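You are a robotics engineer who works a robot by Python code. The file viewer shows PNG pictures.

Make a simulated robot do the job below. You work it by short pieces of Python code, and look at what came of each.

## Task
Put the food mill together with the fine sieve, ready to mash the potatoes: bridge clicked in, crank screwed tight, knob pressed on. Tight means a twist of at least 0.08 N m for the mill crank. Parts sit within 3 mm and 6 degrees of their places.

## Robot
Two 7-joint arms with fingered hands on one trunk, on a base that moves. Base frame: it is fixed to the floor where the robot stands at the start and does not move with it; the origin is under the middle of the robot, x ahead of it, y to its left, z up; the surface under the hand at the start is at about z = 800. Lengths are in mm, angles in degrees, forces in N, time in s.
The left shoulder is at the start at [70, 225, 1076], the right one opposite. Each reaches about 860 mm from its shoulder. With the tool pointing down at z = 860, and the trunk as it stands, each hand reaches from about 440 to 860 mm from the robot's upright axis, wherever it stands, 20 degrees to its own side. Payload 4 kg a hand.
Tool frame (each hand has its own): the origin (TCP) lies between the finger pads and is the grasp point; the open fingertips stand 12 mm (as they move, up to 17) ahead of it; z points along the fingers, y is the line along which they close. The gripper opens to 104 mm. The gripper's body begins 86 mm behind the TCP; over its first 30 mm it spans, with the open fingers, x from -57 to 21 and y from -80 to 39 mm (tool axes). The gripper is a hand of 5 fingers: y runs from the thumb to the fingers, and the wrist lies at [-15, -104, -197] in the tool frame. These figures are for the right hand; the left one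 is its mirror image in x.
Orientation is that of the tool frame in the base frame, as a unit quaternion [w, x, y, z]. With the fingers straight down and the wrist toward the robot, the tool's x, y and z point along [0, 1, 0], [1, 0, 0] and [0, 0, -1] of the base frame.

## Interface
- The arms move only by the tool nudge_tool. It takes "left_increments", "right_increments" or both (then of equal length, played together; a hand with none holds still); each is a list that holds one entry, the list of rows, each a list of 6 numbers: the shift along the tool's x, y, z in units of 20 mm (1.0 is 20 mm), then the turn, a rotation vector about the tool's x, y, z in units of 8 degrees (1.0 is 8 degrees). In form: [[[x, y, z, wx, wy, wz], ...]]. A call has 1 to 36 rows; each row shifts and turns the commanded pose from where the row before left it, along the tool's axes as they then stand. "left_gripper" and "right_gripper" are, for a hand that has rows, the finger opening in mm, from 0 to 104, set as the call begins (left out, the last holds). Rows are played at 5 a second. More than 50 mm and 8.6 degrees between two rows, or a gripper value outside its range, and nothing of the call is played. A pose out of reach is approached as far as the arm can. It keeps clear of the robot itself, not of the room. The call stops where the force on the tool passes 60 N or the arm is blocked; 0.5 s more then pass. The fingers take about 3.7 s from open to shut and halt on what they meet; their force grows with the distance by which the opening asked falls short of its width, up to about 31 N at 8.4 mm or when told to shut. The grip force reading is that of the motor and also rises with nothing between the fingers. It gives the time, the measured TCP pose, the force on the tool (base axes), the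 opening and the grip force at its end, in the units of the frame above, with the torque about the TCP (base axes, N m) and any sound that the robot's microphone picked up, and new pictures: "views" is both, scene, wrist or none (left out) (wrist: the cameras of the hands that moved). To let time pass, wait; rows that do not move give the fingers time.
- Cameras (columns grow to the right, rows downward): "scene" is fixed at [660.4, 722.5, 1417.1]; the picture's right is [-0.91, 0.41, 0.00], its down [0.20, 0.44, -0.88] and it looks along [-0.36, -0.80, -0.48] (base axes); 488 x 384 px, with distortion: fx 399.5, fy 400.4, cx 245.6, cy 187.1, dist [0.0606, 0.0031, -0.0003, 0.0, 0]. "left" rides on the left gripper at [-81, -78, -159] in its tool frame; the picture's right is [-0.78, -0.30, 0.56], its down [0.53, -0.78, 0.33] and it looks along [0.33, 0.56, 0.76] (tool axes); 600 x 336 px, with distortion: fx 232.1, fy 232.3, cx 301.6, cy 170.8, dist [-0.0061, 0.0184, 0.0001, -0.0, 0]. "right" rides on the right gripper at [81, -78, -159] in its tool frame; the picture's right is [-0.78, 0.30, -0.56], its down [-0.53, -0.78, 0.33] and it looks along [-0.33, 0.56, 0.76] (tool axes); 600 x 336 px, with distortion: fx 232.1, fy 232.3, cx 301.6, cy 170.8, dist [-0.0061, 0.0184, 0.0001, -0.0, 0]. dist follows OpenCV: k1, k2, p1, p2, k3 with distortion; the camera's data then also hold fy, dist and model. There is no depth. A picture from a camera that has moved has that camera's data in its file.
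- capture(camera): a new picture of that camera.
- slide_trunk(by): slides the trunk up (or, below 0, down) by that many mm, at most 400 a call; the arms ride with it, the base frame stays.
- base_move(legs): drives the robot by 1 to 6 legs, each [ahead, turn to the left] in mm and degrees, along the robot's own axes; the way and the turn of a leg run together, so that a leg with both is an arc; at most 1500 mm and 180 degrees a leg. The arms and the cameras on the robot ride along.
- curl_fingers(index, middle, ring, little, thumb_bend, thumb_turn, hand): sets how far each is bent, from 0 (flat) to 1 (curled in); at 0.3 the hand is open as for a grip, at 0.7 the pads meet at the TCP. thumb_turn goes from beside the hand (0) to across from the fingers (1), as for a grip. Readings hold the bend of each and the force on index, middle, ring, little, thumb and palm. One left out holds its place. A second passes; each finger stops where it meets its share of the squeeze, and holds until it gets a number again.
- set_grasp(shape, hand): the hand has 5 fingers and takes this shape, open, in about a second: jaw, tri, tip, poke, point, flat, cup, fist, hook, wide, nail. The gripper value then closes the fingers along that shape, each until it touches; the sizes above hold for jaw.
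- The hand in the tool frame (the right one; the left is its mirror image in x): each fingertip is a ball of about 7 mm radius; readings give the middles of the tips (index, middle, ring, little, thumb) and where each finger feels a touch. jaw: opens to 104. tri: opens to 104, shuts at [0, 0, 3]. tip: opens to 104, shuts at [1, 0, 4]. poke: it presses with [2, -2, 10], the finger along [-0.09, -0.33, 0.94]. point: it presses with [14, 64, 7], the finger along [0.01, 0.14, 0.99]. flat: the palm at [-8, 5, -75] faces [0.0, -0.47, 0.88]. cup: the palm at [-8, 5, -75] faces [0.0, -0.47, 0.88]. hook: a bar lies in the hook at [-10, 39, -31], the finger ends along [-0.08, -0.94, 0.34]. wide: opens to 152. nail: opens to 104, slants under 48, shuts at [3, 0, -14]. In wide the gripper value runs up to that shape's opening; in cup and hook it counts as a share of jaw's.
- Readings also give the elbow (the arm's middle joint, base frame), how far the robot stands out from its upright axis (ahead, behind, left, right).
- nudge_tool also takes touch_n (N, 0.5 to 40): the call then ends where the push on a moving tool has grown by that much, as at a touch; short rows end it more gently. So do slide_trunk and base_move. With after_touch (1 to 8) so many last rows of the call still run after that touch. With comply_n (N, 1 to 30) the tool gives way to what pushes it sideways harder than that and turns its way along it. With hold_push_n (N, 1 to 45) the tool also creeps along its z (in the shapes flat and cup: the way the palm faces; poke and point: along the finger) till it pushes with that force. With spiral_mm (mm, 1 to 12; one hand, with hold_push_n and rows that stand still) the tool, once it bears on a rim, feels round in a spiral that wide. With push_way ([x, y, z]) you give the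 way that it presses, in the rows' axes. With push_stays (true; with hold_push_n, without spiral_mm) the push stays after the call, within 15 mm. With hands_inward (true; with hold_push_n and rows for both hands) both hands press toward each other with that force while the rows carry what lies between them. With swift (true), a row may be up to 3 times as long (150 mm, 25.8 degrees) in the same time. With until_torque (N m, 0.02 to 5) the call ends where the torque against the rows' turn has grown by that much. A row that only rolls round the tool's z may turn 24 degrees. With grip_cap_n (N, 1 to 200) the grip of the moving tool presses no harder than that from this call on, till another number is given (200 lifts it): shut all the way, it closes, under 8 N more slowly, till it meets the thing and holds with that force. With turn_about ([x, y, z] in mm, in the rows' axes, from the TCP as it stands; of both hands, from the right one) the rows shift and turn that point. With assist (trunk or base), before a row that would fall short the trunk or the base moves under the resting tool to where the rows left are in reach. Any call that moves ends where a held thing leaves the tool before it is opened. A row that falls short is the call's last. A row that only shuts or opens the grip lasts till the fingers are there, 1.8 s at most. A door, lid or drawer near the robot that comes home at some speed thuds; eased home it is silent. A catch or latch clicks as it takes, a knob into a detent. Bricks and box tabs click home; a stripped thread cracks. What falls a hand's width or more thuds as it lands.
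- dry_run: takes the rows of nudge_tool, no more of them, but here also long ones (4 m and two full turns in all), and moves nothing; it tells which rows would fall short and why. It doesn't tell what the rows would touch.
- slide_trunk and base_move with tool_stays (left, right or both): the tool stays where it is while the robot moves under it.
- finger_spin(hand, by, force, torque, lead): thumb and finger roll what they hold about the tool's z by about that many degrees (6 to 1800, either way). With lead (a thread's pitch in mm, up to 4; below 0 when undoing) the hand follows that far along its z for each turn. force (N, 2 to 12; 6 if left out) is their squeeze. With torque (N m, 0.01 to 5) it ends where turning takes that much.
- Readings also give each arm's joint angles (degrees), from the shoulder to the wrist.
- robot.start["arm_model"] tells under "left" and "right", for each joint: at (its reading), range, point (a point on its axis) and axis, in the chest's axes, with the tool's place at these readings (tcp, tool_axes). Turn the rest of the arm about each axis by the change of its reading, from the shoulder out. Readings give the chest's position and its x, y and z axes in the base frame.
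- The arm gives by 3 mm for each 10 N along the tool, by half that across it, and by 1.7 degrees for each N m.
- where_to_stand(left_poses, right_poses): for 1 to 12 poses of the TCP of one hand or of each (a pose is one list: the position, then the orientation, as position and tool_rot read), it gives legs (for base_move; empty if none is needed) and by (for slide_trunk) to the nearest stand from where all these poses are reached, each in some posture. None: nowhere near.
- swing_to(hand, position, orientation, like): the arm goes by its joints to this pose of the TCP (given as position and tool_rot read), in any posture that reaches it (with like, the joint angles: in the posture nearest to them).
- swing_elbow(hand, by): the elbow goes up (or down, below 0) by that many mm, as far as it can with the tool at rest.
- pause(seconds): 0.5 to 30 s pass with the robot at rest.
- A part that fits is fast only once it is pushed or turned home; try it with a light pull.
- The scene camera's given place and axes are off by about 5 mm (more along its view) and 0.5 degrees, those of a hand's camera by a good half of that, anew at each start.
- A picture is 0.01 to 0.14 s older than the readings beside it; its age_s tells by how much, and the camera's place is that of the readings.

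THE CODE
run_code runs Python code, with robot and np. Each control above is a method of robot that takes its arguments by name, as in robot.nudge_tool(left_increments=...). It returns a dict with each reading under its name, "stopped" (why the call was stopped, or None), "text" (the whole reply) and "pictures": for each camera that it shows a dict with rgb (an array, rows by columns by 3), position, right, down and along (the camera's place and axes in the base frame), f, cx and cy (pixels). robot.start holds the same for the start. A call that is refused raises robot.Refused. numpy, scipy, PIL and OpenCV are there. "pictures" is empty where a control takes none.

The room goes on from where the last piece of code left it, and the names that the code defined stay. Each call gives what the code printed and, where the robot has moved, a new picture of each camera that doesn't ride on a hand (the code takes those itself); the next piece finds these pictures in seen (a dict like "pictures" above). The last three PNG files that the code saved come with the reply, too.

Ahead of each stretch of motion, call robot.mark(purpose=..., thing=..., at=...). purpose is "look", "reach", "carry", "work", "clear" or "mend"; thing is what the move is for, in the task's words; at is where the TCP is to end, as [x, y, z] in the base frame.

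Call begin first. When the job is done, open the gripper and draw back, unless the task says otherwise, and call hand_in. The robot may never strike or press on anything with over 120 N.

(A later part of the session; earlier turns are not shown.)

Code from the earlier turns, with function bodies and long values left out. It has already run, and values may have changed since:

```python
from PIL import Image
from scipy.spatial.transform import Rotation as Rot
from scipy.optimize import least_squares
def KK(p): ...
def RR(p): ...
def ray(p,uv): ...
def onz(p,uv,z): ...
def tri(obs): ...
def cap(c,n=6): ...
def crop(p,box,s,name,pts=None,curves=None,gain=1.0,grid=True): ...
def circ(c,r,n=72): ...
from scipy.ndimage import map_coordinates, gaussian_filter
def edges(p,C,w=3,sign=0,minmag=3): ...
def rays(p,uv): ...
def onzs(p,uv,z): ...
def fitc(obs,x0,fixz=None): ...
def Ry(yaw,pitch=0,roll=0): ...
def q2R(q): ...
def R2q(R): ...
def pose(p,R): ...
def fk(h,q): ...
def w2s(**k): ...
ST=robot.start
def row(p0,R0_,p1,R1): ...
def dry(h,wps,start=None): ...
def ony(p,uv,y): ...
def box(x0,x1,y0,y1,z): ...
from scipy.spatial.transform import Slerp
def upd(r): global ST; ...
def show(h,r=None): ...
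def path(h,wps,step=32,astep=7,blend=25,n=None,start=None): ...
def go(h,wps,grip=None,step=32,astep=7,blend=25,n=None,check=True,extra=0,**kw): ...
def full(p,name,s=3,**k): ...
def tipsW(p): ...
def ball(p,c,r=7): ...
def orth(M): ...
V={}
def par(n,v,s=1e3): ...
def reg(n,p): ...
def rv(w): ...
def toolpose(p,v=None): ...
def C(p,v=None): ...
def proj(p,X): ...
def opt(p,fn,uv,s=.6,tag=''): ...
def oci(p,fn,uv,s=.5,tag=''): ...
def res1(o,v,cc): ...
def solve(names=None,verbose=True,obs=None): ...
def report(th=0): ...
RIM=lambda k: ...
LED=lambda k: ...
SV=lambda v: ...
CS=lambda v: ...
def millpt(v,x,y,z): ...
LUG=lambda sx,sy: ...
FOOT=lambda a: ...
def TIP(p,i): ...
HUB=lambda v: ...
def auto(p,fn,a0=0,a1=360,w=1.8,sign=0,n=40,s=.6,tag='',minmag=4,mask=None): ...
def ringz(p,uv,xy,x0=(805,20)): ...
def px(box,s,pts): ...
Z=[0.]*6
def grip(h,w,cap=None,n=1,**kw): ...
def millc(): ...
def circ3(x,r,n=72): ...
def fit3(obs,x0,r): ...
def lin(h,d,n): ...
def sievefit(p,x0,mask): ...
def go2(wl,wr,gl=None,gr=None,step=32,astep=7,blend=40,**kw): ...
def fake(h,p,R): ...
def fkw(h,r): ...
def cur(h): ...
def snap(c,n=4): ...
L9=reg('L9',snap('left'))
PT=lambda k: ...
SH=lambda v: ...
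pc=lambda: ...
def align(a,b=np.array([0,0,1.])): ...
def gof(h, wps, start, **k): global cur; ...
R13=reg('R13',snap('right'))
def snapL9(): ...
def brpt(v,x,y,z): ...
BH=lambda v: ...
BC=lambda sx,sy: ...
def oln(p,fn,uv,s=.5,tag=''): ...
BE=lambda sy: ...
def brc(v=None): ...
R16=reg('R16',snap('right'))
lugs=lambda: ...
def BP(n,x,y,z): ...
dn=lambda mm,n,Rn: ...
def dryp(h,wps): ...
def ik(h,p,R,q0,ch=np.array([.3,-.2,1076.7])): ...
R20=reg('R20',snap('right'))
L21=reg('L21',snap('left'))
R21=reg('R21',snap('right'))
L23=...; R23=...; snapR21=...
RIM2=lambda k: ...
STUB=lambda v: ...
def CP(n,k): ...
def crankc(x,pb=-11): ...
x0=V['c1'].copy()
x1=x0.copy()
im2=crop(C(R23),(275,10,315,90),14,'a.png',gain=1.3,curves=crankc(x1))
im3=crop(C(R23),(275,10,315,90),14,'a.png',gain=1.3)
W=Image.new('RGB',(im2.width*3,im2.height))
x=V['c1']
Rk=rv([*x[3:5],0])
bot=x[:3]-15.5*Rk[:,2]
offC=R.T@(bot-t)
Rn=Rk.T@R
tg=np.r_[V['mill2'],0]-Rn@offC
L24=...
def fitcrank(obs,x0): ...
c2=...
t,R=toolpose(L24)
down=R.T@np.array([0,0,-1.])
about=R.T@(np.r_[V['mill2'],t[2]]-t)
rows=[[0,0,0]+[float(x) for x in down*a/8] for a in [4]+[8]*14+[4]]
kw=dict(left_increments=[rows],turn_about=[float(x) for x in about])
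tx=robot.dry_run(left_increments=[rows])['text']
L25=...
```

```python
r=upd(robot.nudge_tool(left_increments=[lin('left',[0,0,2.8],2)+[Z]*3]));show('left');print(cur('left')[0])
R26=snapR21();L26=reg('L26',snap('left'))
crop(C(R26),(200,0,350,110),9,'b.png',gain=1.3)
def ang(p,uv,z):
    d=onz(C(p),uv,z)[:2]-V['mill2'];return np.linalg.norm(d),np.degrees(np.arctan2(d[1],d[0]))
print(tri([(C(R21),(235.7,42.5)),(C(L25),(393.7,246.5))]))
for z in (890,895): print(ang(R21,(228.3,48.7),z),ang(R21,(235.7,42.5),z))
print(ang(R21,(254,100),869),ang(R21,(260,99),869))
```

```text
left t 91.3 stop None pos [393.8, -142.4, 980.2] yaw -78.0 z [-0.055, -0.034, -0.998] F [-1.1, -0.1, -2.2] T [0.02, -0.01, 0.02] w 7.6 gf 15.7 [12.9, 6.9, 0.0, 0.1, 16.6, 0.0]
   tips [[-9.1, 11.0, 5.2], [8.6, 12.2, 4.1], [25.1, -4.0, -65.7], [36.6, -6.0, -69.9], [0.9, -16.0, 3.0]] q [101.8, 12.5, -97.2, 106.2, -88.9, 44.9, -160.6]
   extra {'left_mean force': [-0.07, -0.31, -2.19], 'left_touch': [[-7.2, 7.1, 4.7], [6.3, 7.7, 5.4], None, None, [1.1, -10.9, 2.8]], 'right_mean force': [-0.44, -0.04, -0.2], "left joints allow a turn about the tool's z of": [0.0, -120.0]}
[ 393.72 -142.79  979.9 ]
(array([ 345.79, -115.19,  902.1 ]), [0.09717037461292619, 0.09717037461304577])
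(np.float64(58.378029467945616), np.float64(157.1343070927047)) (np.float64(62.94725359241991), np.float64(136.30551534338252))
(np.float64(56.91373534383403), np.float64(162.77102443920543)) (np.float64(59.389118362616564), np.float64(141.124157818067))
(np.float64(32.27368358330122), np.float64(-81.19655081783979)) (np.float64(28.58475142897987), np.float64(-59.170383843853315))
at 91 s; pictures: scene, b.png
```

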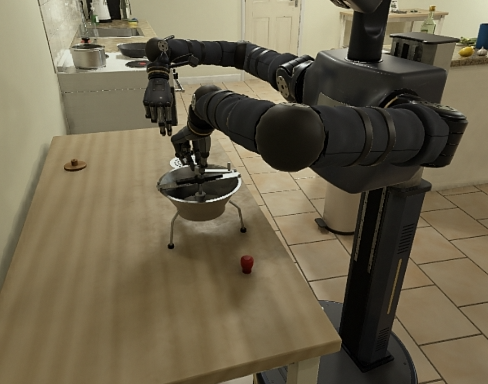

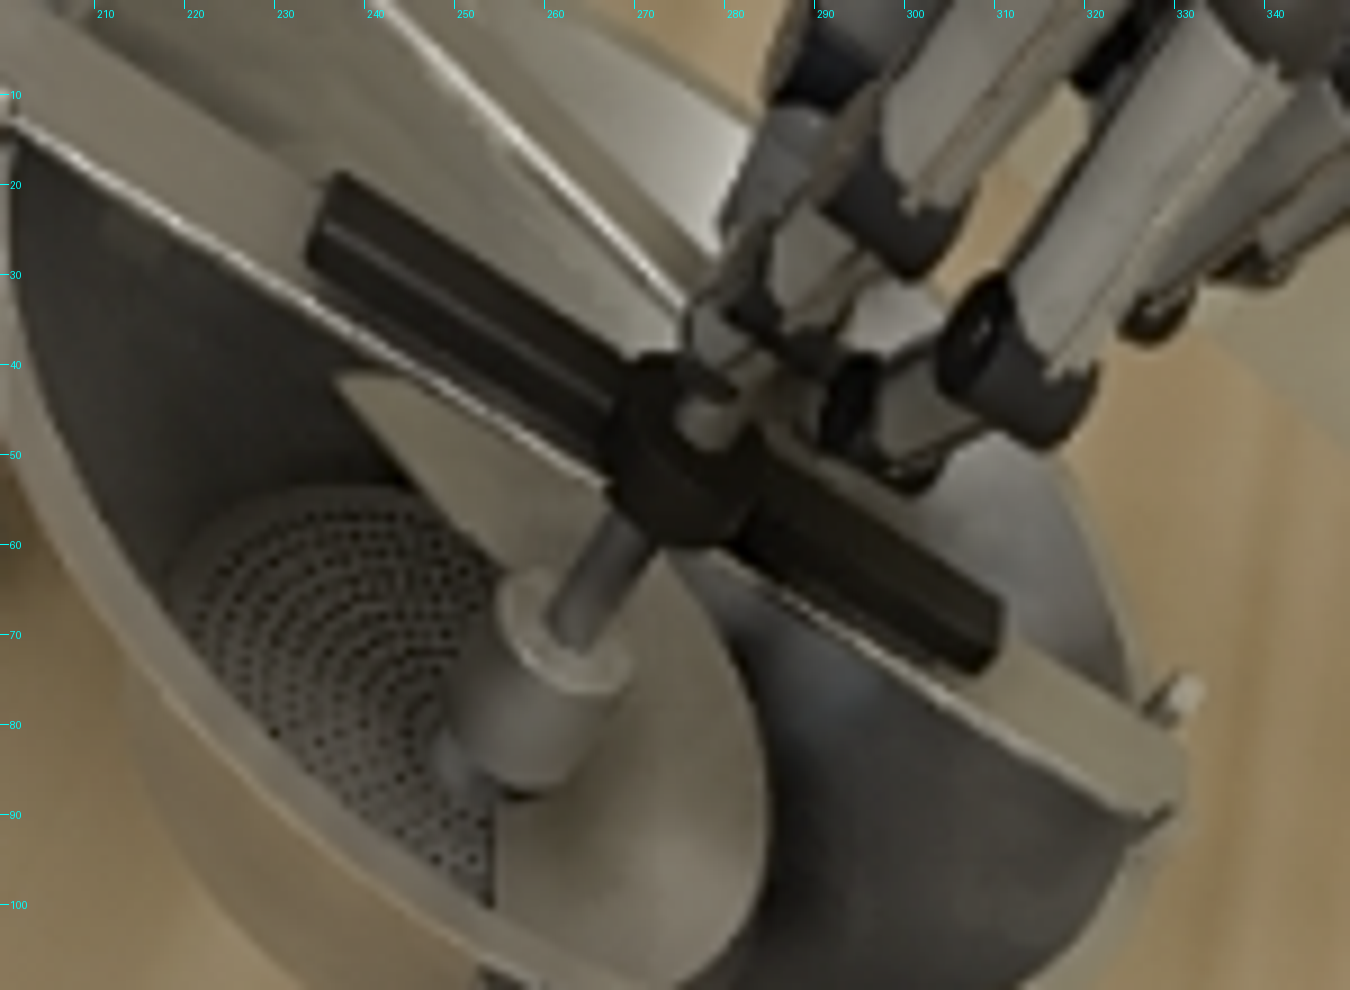

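```python
c=V['mill2'].copy()
def onc(a,z,r=74.7): return np.r_[c+r*np.array([np.cos(np.radians(a)),np.sin(np.radians(a))]),z]
robot.mark(purpose='reach',thing='crank',at=[float(x) for x in onc(174,986)])
r=upd(robot.nudge_tool(left_increments=[lin('left',[0,0,-1],1)+[Z]*3],left_gripper=34));show('left')
p,R=cur('left');Rk=Ry(-40)
if max(ST['left_finger forces'])<.6:
    go('left',[(p+[0,0,30],R),(onc(174,1022),Rk)],step=22,blend=20)
    r=upd(robot.set_grasp(shape='poke',hand='left'));show('left')
L27=reg('L27',snap('left'));R27=snapR21();S27=snap('scene',8)
crop(C(L27),(180,90,450,336),5,'a.png',gain=1.3,curves=[circ(*RIM2(1)(V))])
crop(C(R27),(180,0,350,110),8,'b.png',gain=1.3)
crop(C(S27),(160,120,260,205),12,'c.png',gain=1.3)
```

```text
left t 92.7 stop None pos [393.9, -142.2, 980.2] yaw -78.0 z [-0.055, -0.034, -0.998] F [0.8, -0.5, -0.6] T [0.01, 0.0, 0.03] w 33.2 gf 0.1 [0.0, 0.1, 0.0, 0.0, 0.0, 0.0]
   tips [[-8.1, 25.0, 5.0], [8.8, 23.6, 4.4], [24.7, -7.7, -57.9], [35.7, -8.6, -63.1], [-0.8, -24.9, 2.8]] q [101.7, 12.5, -97.2, 106.2, -88.9, 44.9, -160.6]
   extra {'left_mean force': [0.08, -0.07, -0.28], 'right_mean force': [0.08, 0.12, -0.17], "left joints allow a turn about the tool's z of": [0.0, -120.0]}
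left t 95.0 stop None pos [318.5, -136.3, 1021.1] yaw -40.1 z [0.005, -0.002, -1.0] F [-0.8, 1.0, -0.5] T [0.0, 0.02, -0.04] w 33.3 gf 0.0 [0.1, 0.0, 0.0, 0.1, 0.0, 0.0]
   tips [[-8.4, 23.8, 3.8], [8.8, 23.6, 4.4], [24.3, -6.5, -54.4], [35.8, -8.2, -62.6], [-0.8, -24.9, 2.8]] q [119.8, 2.4, -95.2, 123.3, -105.9, 66.4, -89.8]
   extra {"left joints allow a turn about the tool's z of": [50.0, -60.0]}
left t 96.6 stop None pos [318.8, -136.8, 1021.1] yaw -40.1 z [0.004, -0.0, -1.0] F [-0.4, 0.2, 0.2] T [-0.01, 0.0, -0.03] w 0.3 gf 0.0 [0.0, 0.1, 0.1, 0.1, 0.1, 0.1]
   tips [[-1.1, 6.5, 4.7], [9.4, -3.9, -40.8], [24.9, -6.5, -50.5], [38.8, -7.7, -57.6], [-10.0, 1.4, -40.1]] q [119.8, 2.4, -95.2, 123.1, -105.8, 66.3, -90.0]
at 97 s; pictures: scene, a.png, b.png, c.png
```

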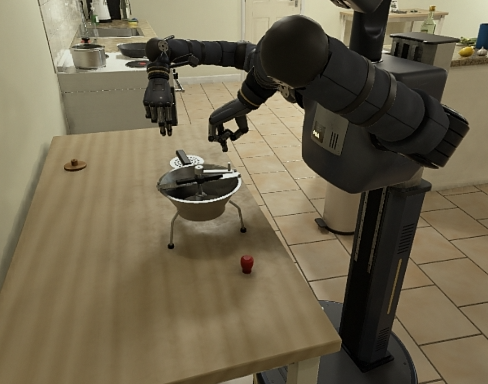

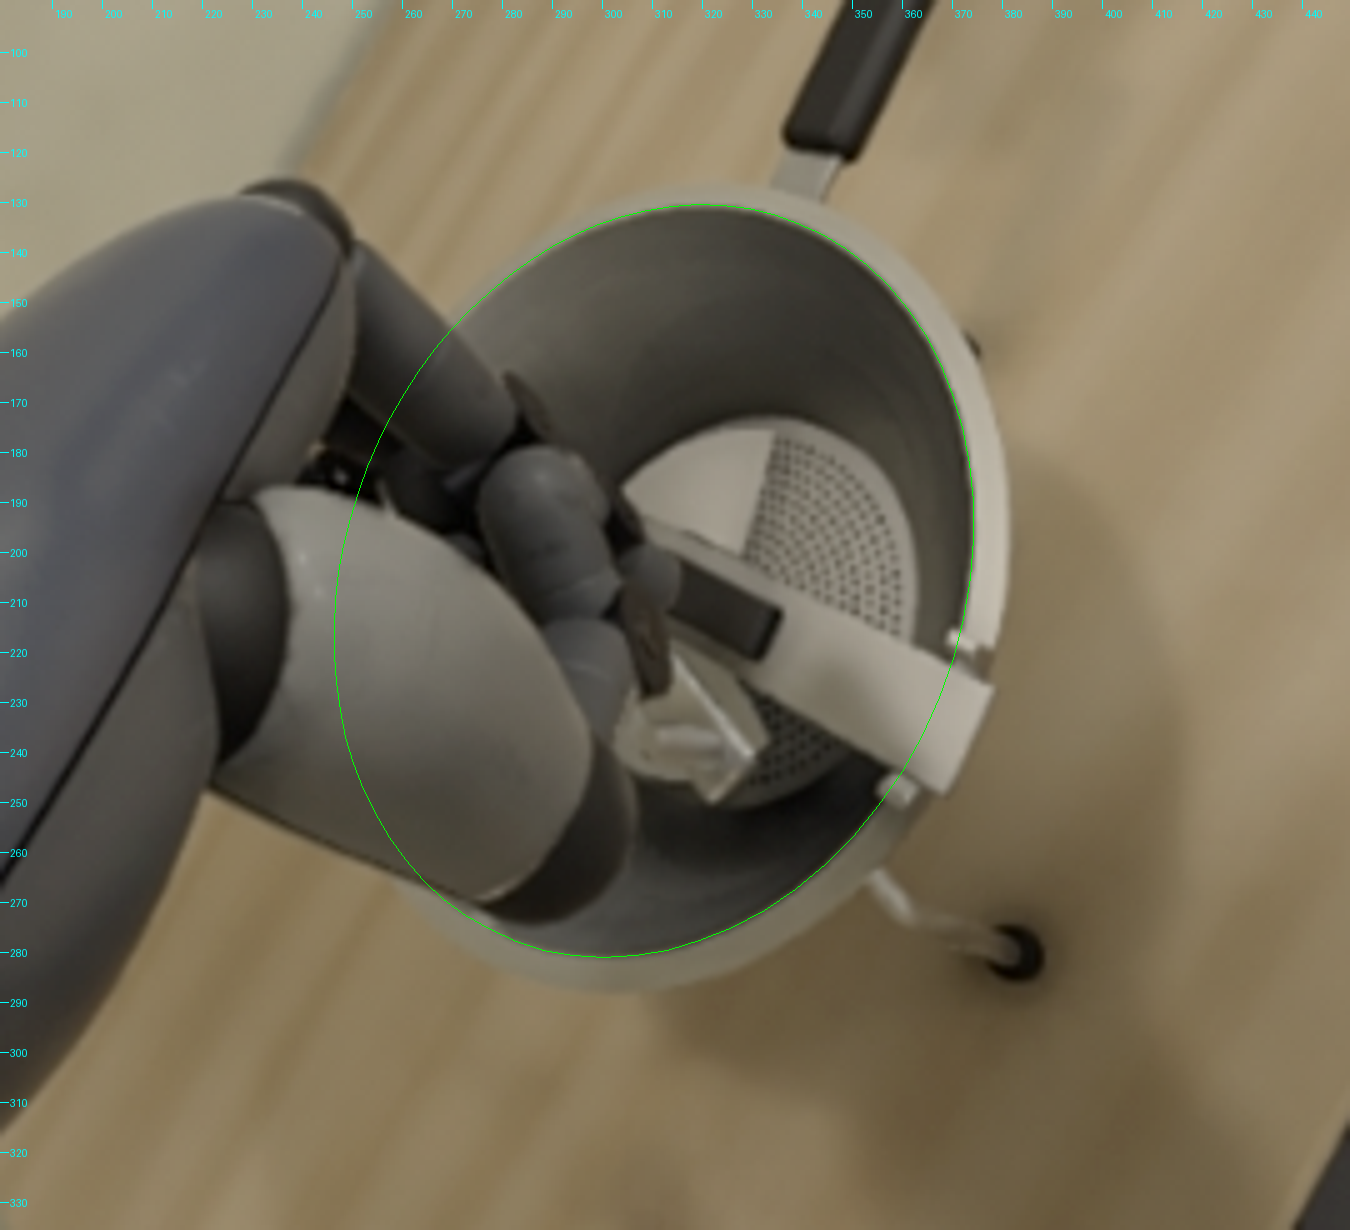

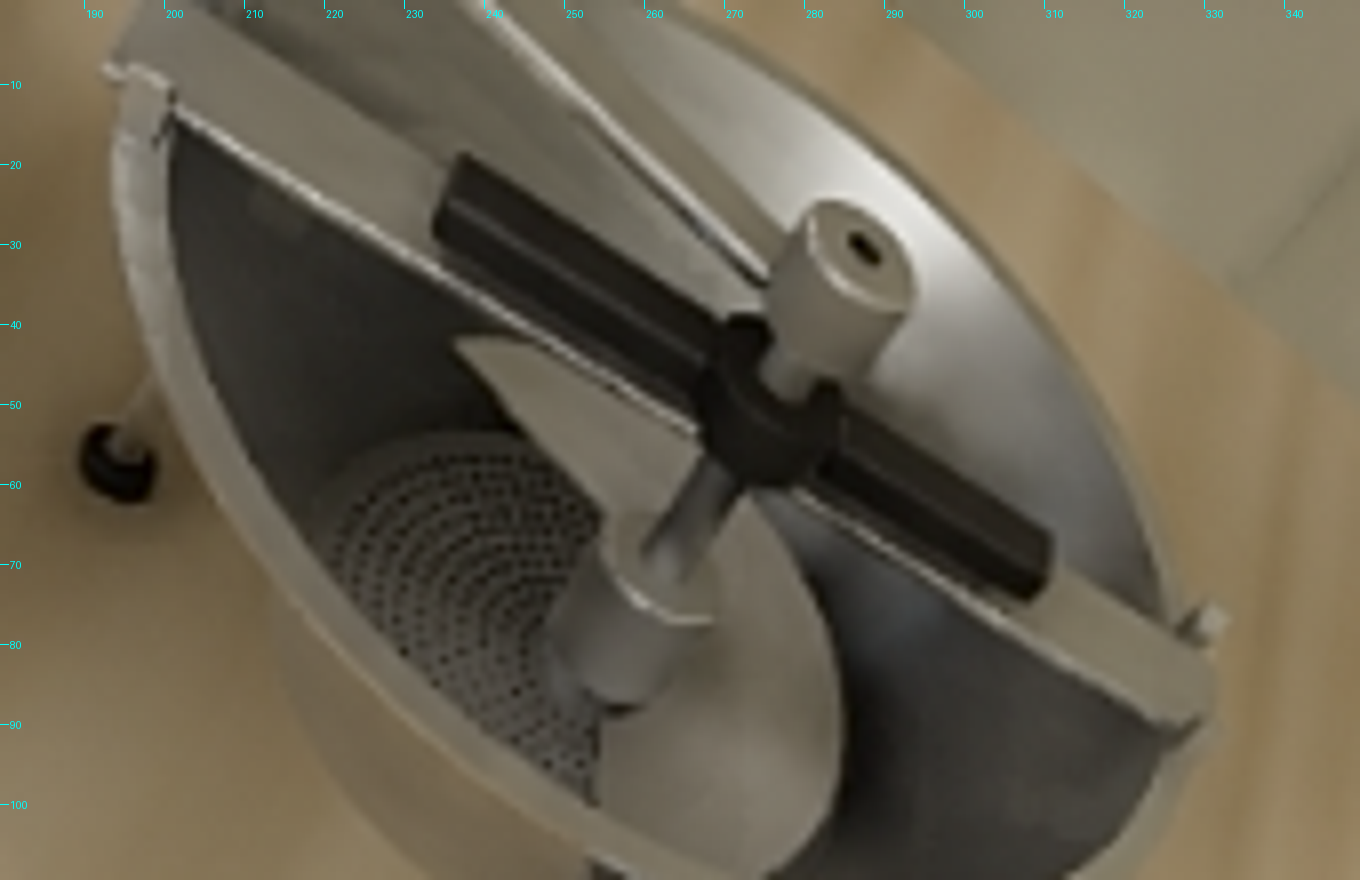

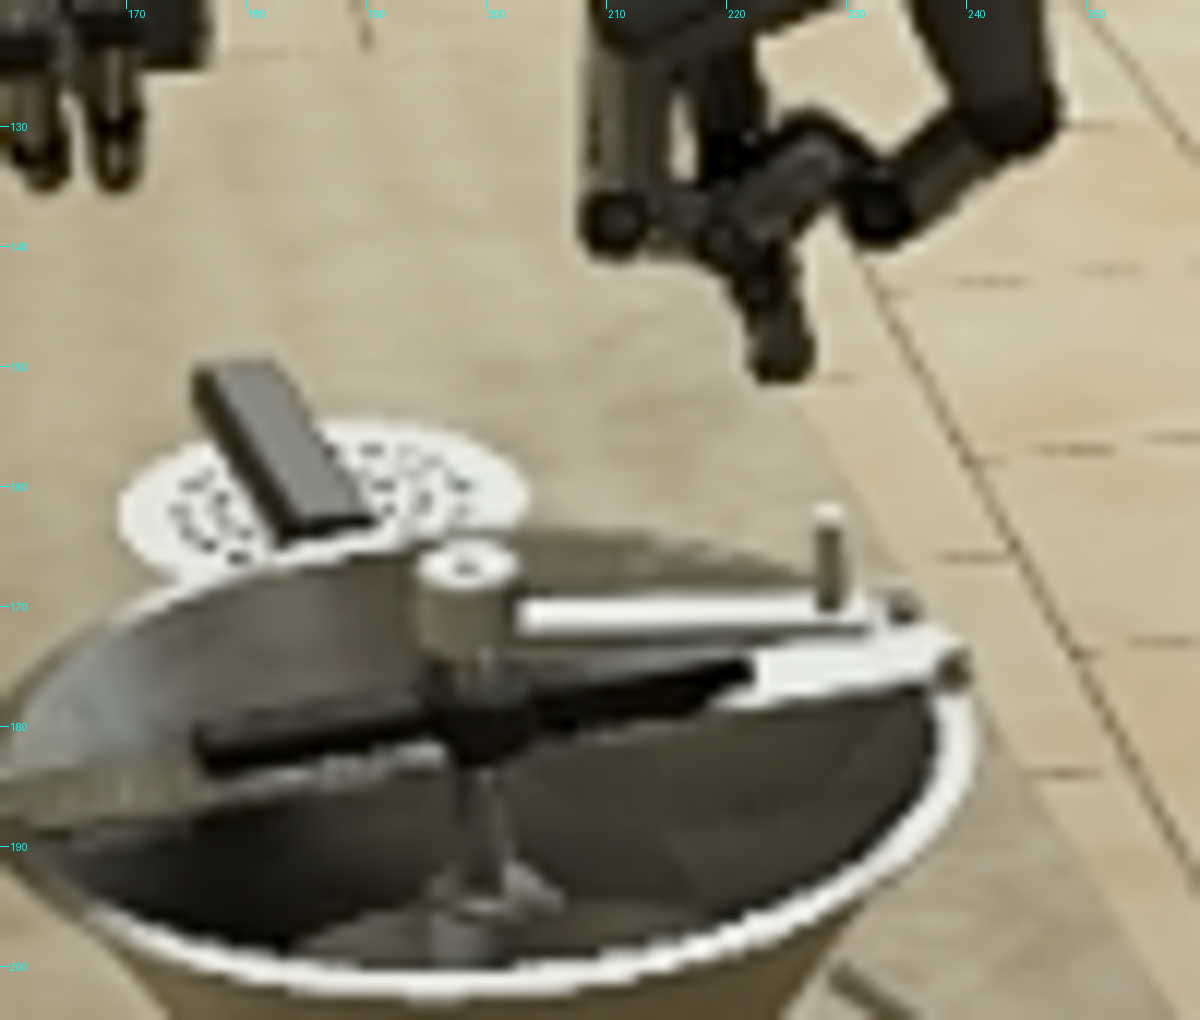

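```python
def hubz(uv,p=None):
    q=C(p or R21);s=least_squares(lambda z:(proj(q,np.r_[c,z])-uv).ravel(),[980]);return s.x[0],s.fun
def hole(p,u0=287,v0=31,w=4):
    g=p['rgb'].astype(float).mean(2);sub=g[v0-w:v0+w+1,u0-w:u0+w+1];j,i=np.unravel_index(np.argmin(gaussian_filter(sub,.8)),sub.shape);u0,v0=u0-w+i,v0-w+j
    sub=g[v0-3:v0+4,u0-3:u0+4];wt=np.clip(np.percentile(sub,60)*.85-sub,0,None);vv,uu=np.mgrid[v0-3:v0+4,u0-3:u0+4]
    return np.array([(wt*uu).sum(),(wt*vv).sum()])/wt.sum()
print(hole(R27),hubz(hole(R27)),hubz((281,42.8)),ang(S27,(228.5,162.2),991.5),ang(L27,(307,237),991.5))
tipo=np.array(ST['left_fingertips'][0])
go('left',[(onc(175,982)-Rk@tipo,Rk)],step=14)
tipo=(np.array(ST['left_fingertips'][0]));print(tipo)
def wind(a0,steps,z0,dz=0,r=75,**kw):
    p,R=cur('left');rows=[];a=a0;tot=sum(steps)
    for s in steps:
        a-=s;p1=onc(a,z0-dz*(a0-a)/tot,r)-Rk@tipo;rows.append(row(p,R,p1,Rk));p,R=p1,Rk
    rows+=[Z]*kw.pop('extra',0)
    tx=robot.dry_run(left_increments=[rows])['text']
    if not tx.startswith('every'): raise RuntimeError(tx)
    upd(robot.nudge_tool(left_increments=[rows],**kw));show('left');return fang()
def fang():
    p,R=cur('left');d=(p+R@tipo)[:2]-c;a=np.degrees(np.arctan2(d[1],d[0]));print('finger r %.1f angle %.1f z %.1f'%(np.linalg.norm(d),a,(p+R@tipo)[2]));return a
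a=fang()
robot.mark(purpose='work',thing='crank',at=[float(x) for x in onc(167,986)])
a=wind(a,[4,4,6,9]+[12]*27+[10,7,4],982,1)
R28=snapR21();S28=snap('scene',8);L28=reg('L28',snap('left'))
print(hole(R28),hubz(hole(R28)))
crop(C(L28),(180,90,450,336),5,'a.png',gain=1.3,curves=[circ(*RIM2(1)(V))])
crop(C(R28),(180,0,350,110),8,'b.png',gain=1.3)
crop(C(S28),(160,120,260,205),12,'c.png',gain=1.3)
```

```text
[287.56  30.67] (np.float64(981.2029430186396), array([0.25, 0.16])) (np.float64(961.2346450332961), array([-0.61, -0.39])) (np.float64(74.79676763211825), np.float64(157.9722197362402)) (np.float64(73.32680042361436), np.float64(156.2650167231882))
left t 97.9 stop None pos [313.8, -133.0, 987.4] yaw -40.1 z [0.004, 0.002, -1.0] F [-0.1, -0.3, 0.2] T [0.0, 0.0, 0.0] w 0.3 gf 0.0 [0.0, 0.1, 0.0, 0.1, 0.1, 0.1]
   tips [[-2.2, 0.4, 3.9], [9.5, -3.9, -46.9], [24.5, -7.2, -54.7], [37.1, -8.8, -62.5], [-6.3, -3.5, -41.3]] q [116.9, 1.0, -99.1, 125.5, -112.3, 66.0, -85.2]
   extra {"left joints allow a turn about the tool's z of": [50.0, -60.0]}
[-2.2  0.4  3.9]
finger r 81.1 angle 173.6 z 983.3
left t 105.1 stop None pos [322.9, -122.7, 986.1] yaw -39.7 z [-0.004, 0.0, -1.0] F [0.4, -0.1, 0.6] T [0.02, 0.0, -0.03] w 0.3 gf 0.1 [0.3, 0.0, 0.1, 0.0, 0.0, 0.0]
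   tips [[-2.2, 0.4, 3.9], [9.5, -3.9, -46.9], [24.5, -7.2, -54.7], [37.1, -8.8, -62.5], [-6.3, -3.5, -41.3]] q [102.8, 4.6, -91.0, 126.0, -116.7, 78.5, -92.8]
   extra {"left joints allow a turn about the tool's z of": [50.0, -90.0]}
finger r 74.7 angle 164.5 z 982.7
[287.01  30.18] (np.float64(981.3638283042843), array([0.87, 0.55]))
at 105 s; pictures: scene, a.png, b.png, c.png
```

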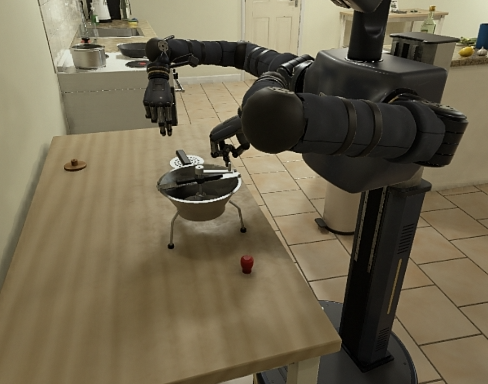

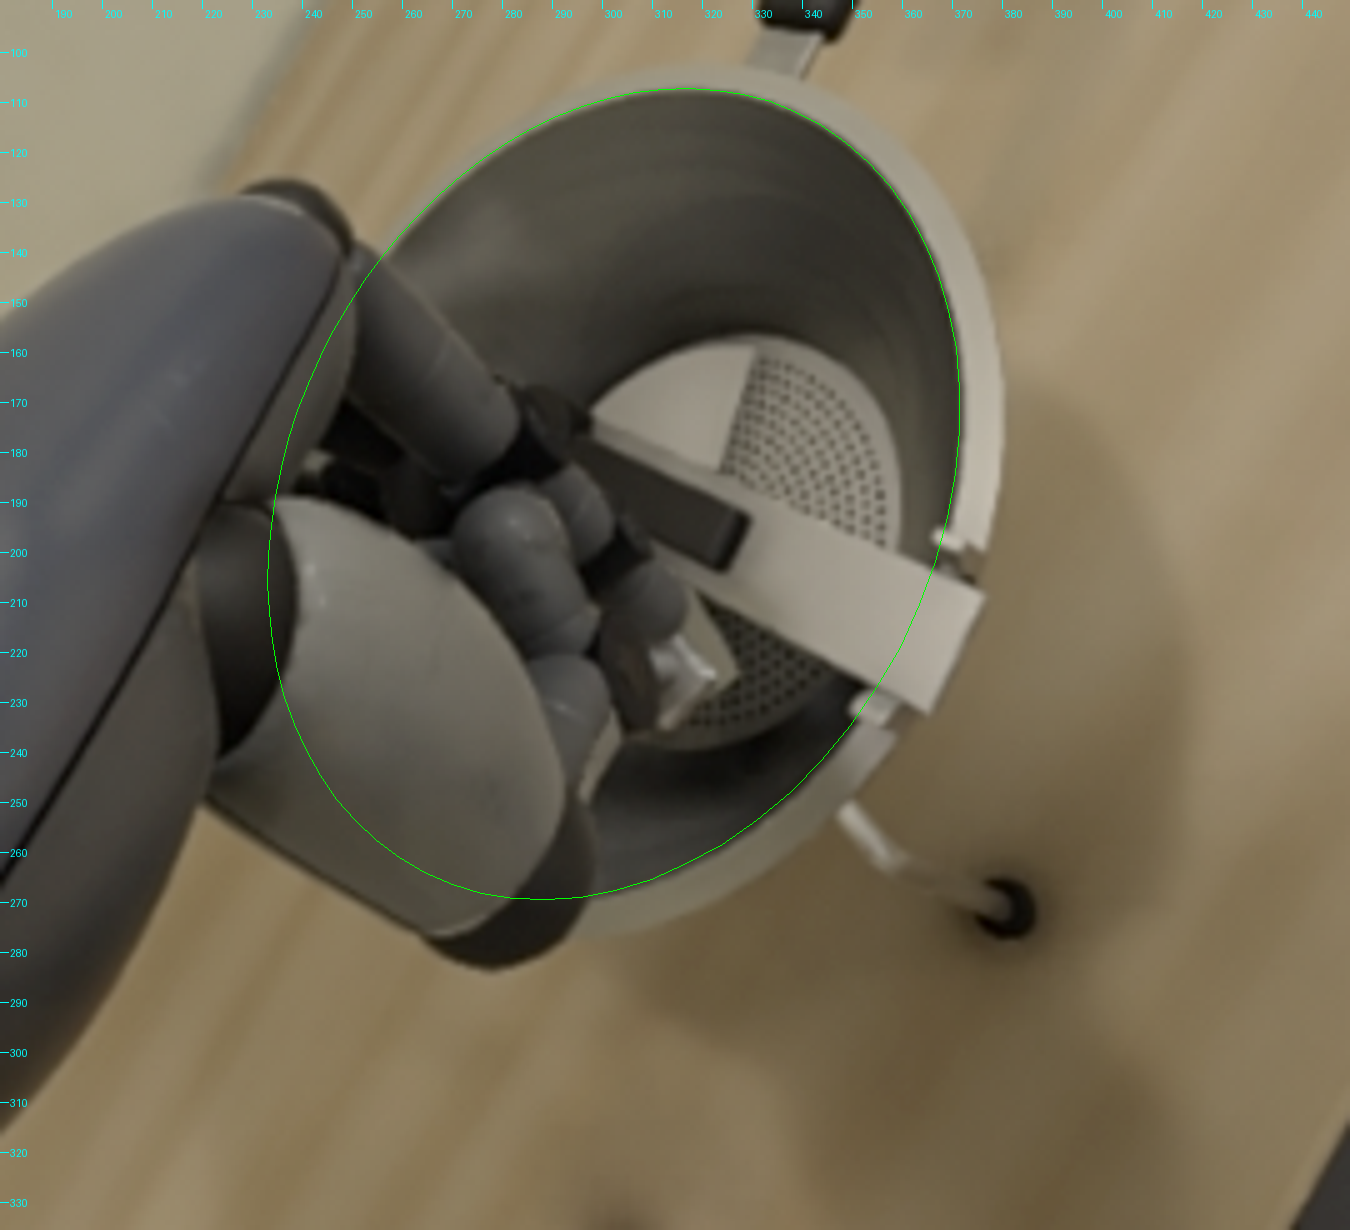

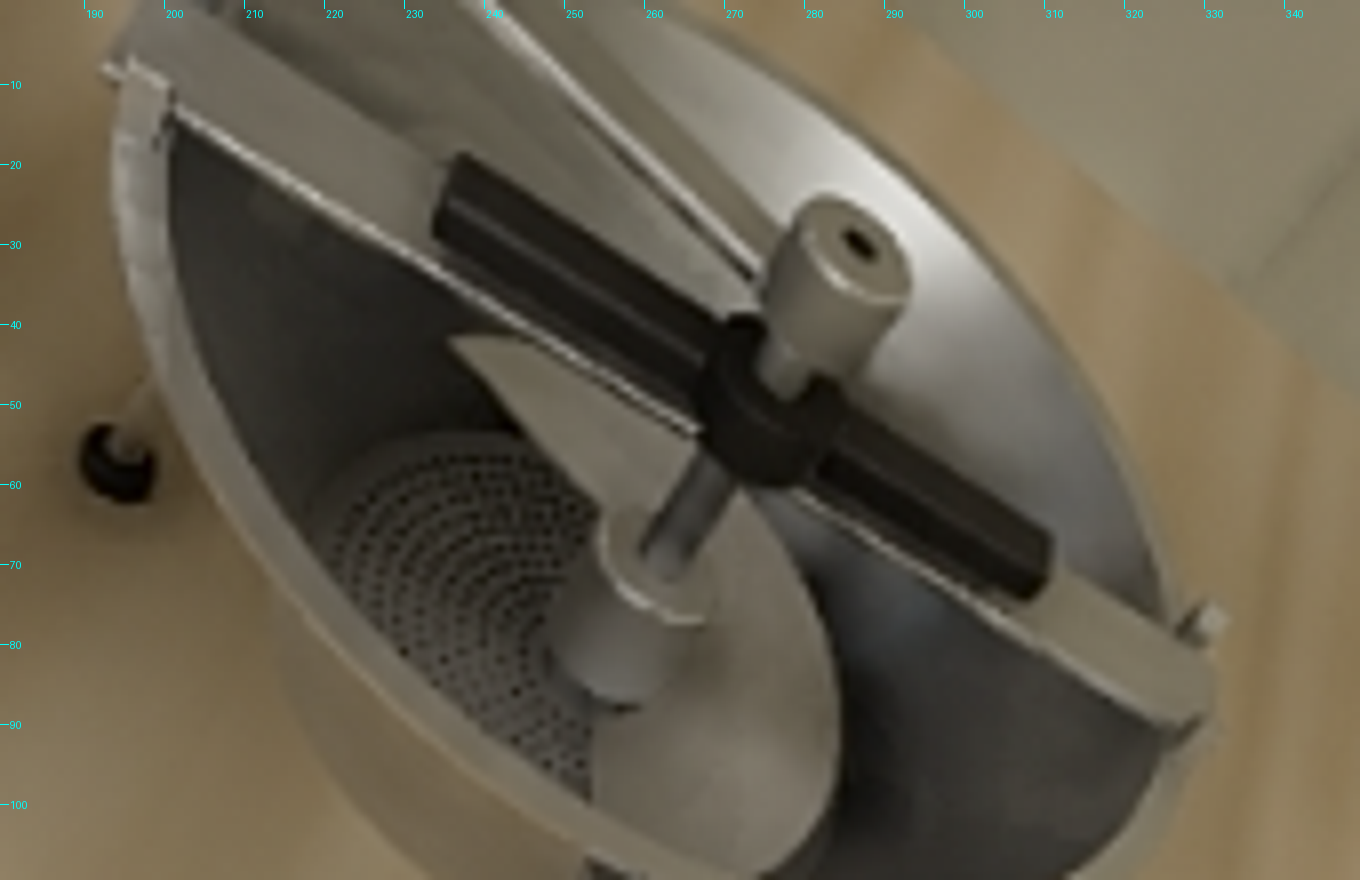

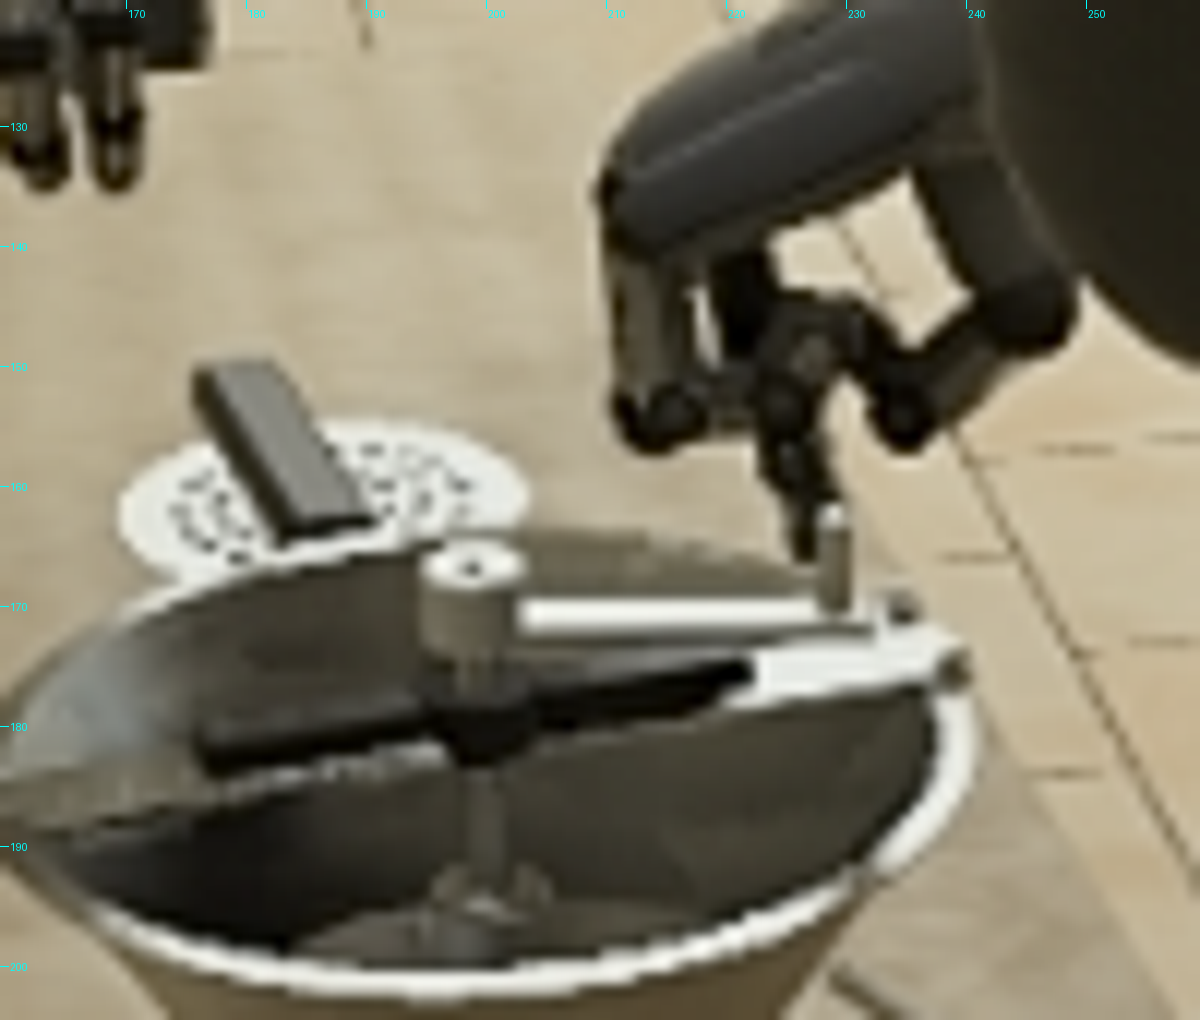

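```python
crop(C(R20),(180,180,280,290),10,'a.png',gain=1.3)
def rz(p,uv,r,z0=880):
    s=least_squares(lambda z:ang(p,uv,z[0])[0]-r,[z0]);return s.x[0],ang(p,uv,s.x[0])
print('low tip',tri([(C(R20),(240.2,278.5)),(C(R16),(248,280)),(C(R13),(283,251.5))]),rz(L28,(330.5,158.5),55),rz(L27,(334.3,175),55),rz(R20,(240.2,278.5),55))
print('high tip',rz(R21,(235.3,42.2),55,900),rz(L28,(327,223),55,900),rz(L9,(404.7,73.5),55,900))
print('high root',rz(R21,(253.8,64),13,900),rz(L9,(373.5,76.3),13,900))
for th in (-45,-55,-65,-75):
    Rr=Ry(th+180,17,0);d=Rr@np.array([0,.88,.47]);tipw=onc(th,900,45);tp=tipw-Rr@np.array([20,110,-30])
    print(th,d,tp,dryp('right',[(tp-70*d,Rr),(tp,Rr)])[:200],ik('right',tp,Rr,np.array(ST['right_joint angles']),np.array(ST['chest position']))[:2])
```

```text
low tip (array([ 435.79, -186.45,  827.86]), [1.4853181469770331, 0.1809545345379654, 1.457554194549397]) (np.float64(871.9885573425141), (np.float64(54.99999999999988), np.float64(-83.86632963751356))) (np.float64(872.3579828950436), (np.float64(54.999999999999915), np.float64(-81.43463028268445))) (np.float64(867.1782883603678), (np.float64(55.00000000000001), np.float64(-57.708558378242934)))
high tip (np.float64(903.7162312890725), (np.float64(54.99999999999993), np.float64(151.07485478569686))) (np.float64(902.4905803615588), (np.float64(55.00000000000005), np.float64(149.4560547099763))) (np.float64(899.7818109548463), (np.float64(55.0000000032634), np.float64(171.79915583404966)))
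high root (np.float64(903.5578869928606), (np.float64(15.429850883109644), np.float64(166.79914583289937))) (np.float64(899.8596723669443), (np.float64(13.000000000000048), np.float64(176.9225242207211)))
-45 [-0.5   0.5  -0.71] [ 519.69 -241.89  903.47] every row is in reach (array([ -62.7 ,  144.71,   40.9 ,   86.71,  138.69,  -66.83, -109.77]), np.float64(0.008872040677144439))
-55 [-0.4   0.58 -0.71] [ 500.71 -262.38  903.47] every row is in reach (array([ -59.15,  139.89,   37.5 ,   92.13,  138.15,  -62.57, -101.7 ]), np.float64(0.007352146255212886))
-65 [-0.3   0.64 -0.71] [ 478.45 -279.25  903.47] every row is in reach (array([-55.  , 134.96,  33.8 ,  98.1 , 136.4 , -58.27, -92.64]), np.float64(0.00575299677997897))
-75 [-0.18  0.68 -0.71] [ 453.61 -292.    903.47] every row is in reach (array([-50.21, 129.93,  29.78, 104.49, 133.12, -54.18, -82.26]), np.float64(0.0039601902295115345))
at 105 s; pictures: scene, a.png
```

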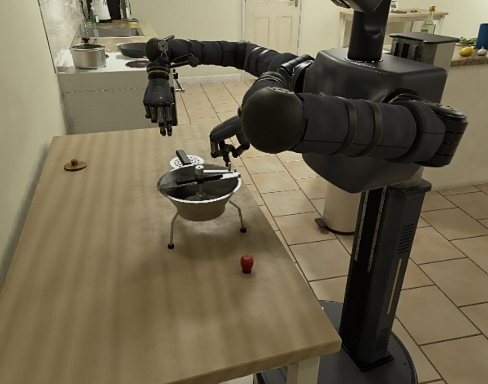

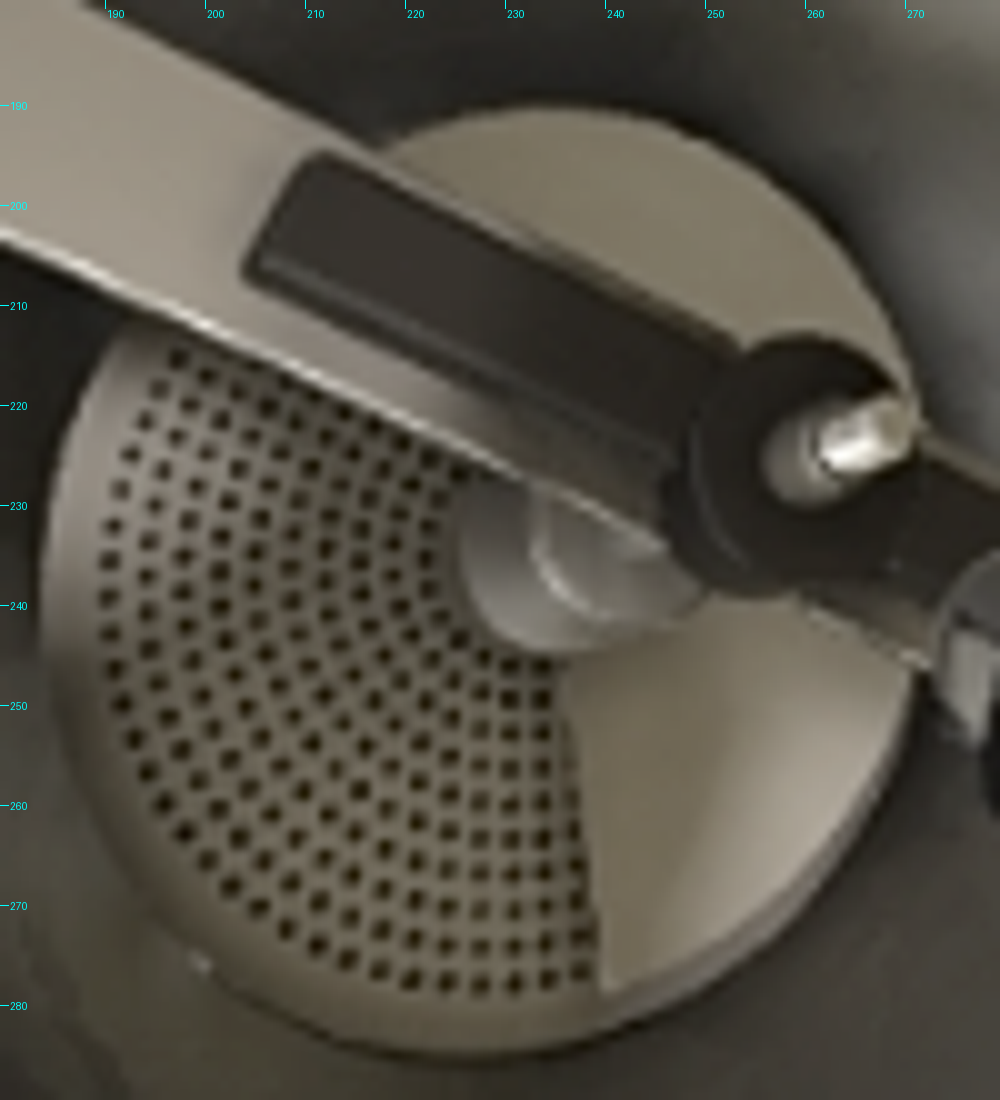

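```python
def windrows(a0,steps,z0,dz=0,r=75,R1=None):
    p,R=cur('left');rows=[];a=a0;tot=sum(steps);sl=Slerp([0,1],Rot.from_matrix([Rk,R1 if R1 is not None else Rk]))
    for s in steps:
        a-=s;f=min(1,(a0-a)/tot);Ri=sl(f).as_matrix();p1=onc(a,z0-dz*f,r)-Ri@tipo;rows.append(row(p,R,p1,Ri));p,R=p1,Ri
    return rows
def wind(a0,steps,z0,dz=0,r=75,R1=None,extra=0,**kw):
    global Rk
    rows=windrows(a0,steps,z0,dz,r,R1)+[Z]*extra
    tx=robot.dry_run(left_increments=[rows])['text']
    if not tx.startswith('every'): raise RuntimeError(tx)
    upd(robot.nudge_tool(left_increments=[rows],**kw));show('left')
    if R1 is not None: Rk=R1
    return fang()
a=wind(fang(),[4,8]+[12]*11+[10,7,4],982.5,0,R1=Ry(-25,-12))
R29=snapR21();S29=snap('scene',8);L29=reg('L29',snap('left'))
crop(C(L29),(220,110,520,336),4,'a.png',gain=1.3,curves=[circ(*RIM2(1)(V))])
crop(C(R29),(190,0,380,140),7,'b.png',gain=1.3,pts=[onc(-65,895,45)])
crop(C(S29),(130,120,250,205),10,'c.png',gain=1.3)
```

```text
finger r 74.7 angle 164.5 z 982.7
left t 108.7 stop None pos [468.9, -142.4, 985.2] yaw -25.2 z [0.186, -0.085, -0.979] F [0.0, 0.3, 0.0] T [-0.02, -0.02, 0.0] w 0.3 gf 0.1 [0.1, 0.0, 0.0, 0.0, 0.0, 0.0]
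   tips [[-2.2, 0.4, 3.9], [9.5, -3.9, -46.9], [24.5, -7.2, -54.7], [37.1, -8.8, -62.5], [-6.3, -3.5, -41.3]] q [99.2, 5.2, -96.3, 109.4, -132.7, 75.8, -91.6]
   extra {"left joints allow a turn about the tool's z of": [50.0, -90.0]}
finger r 75.5 angle -0.7 z 981.9
at 109 s; pictures: scene, a.png, b.png, c.png
```

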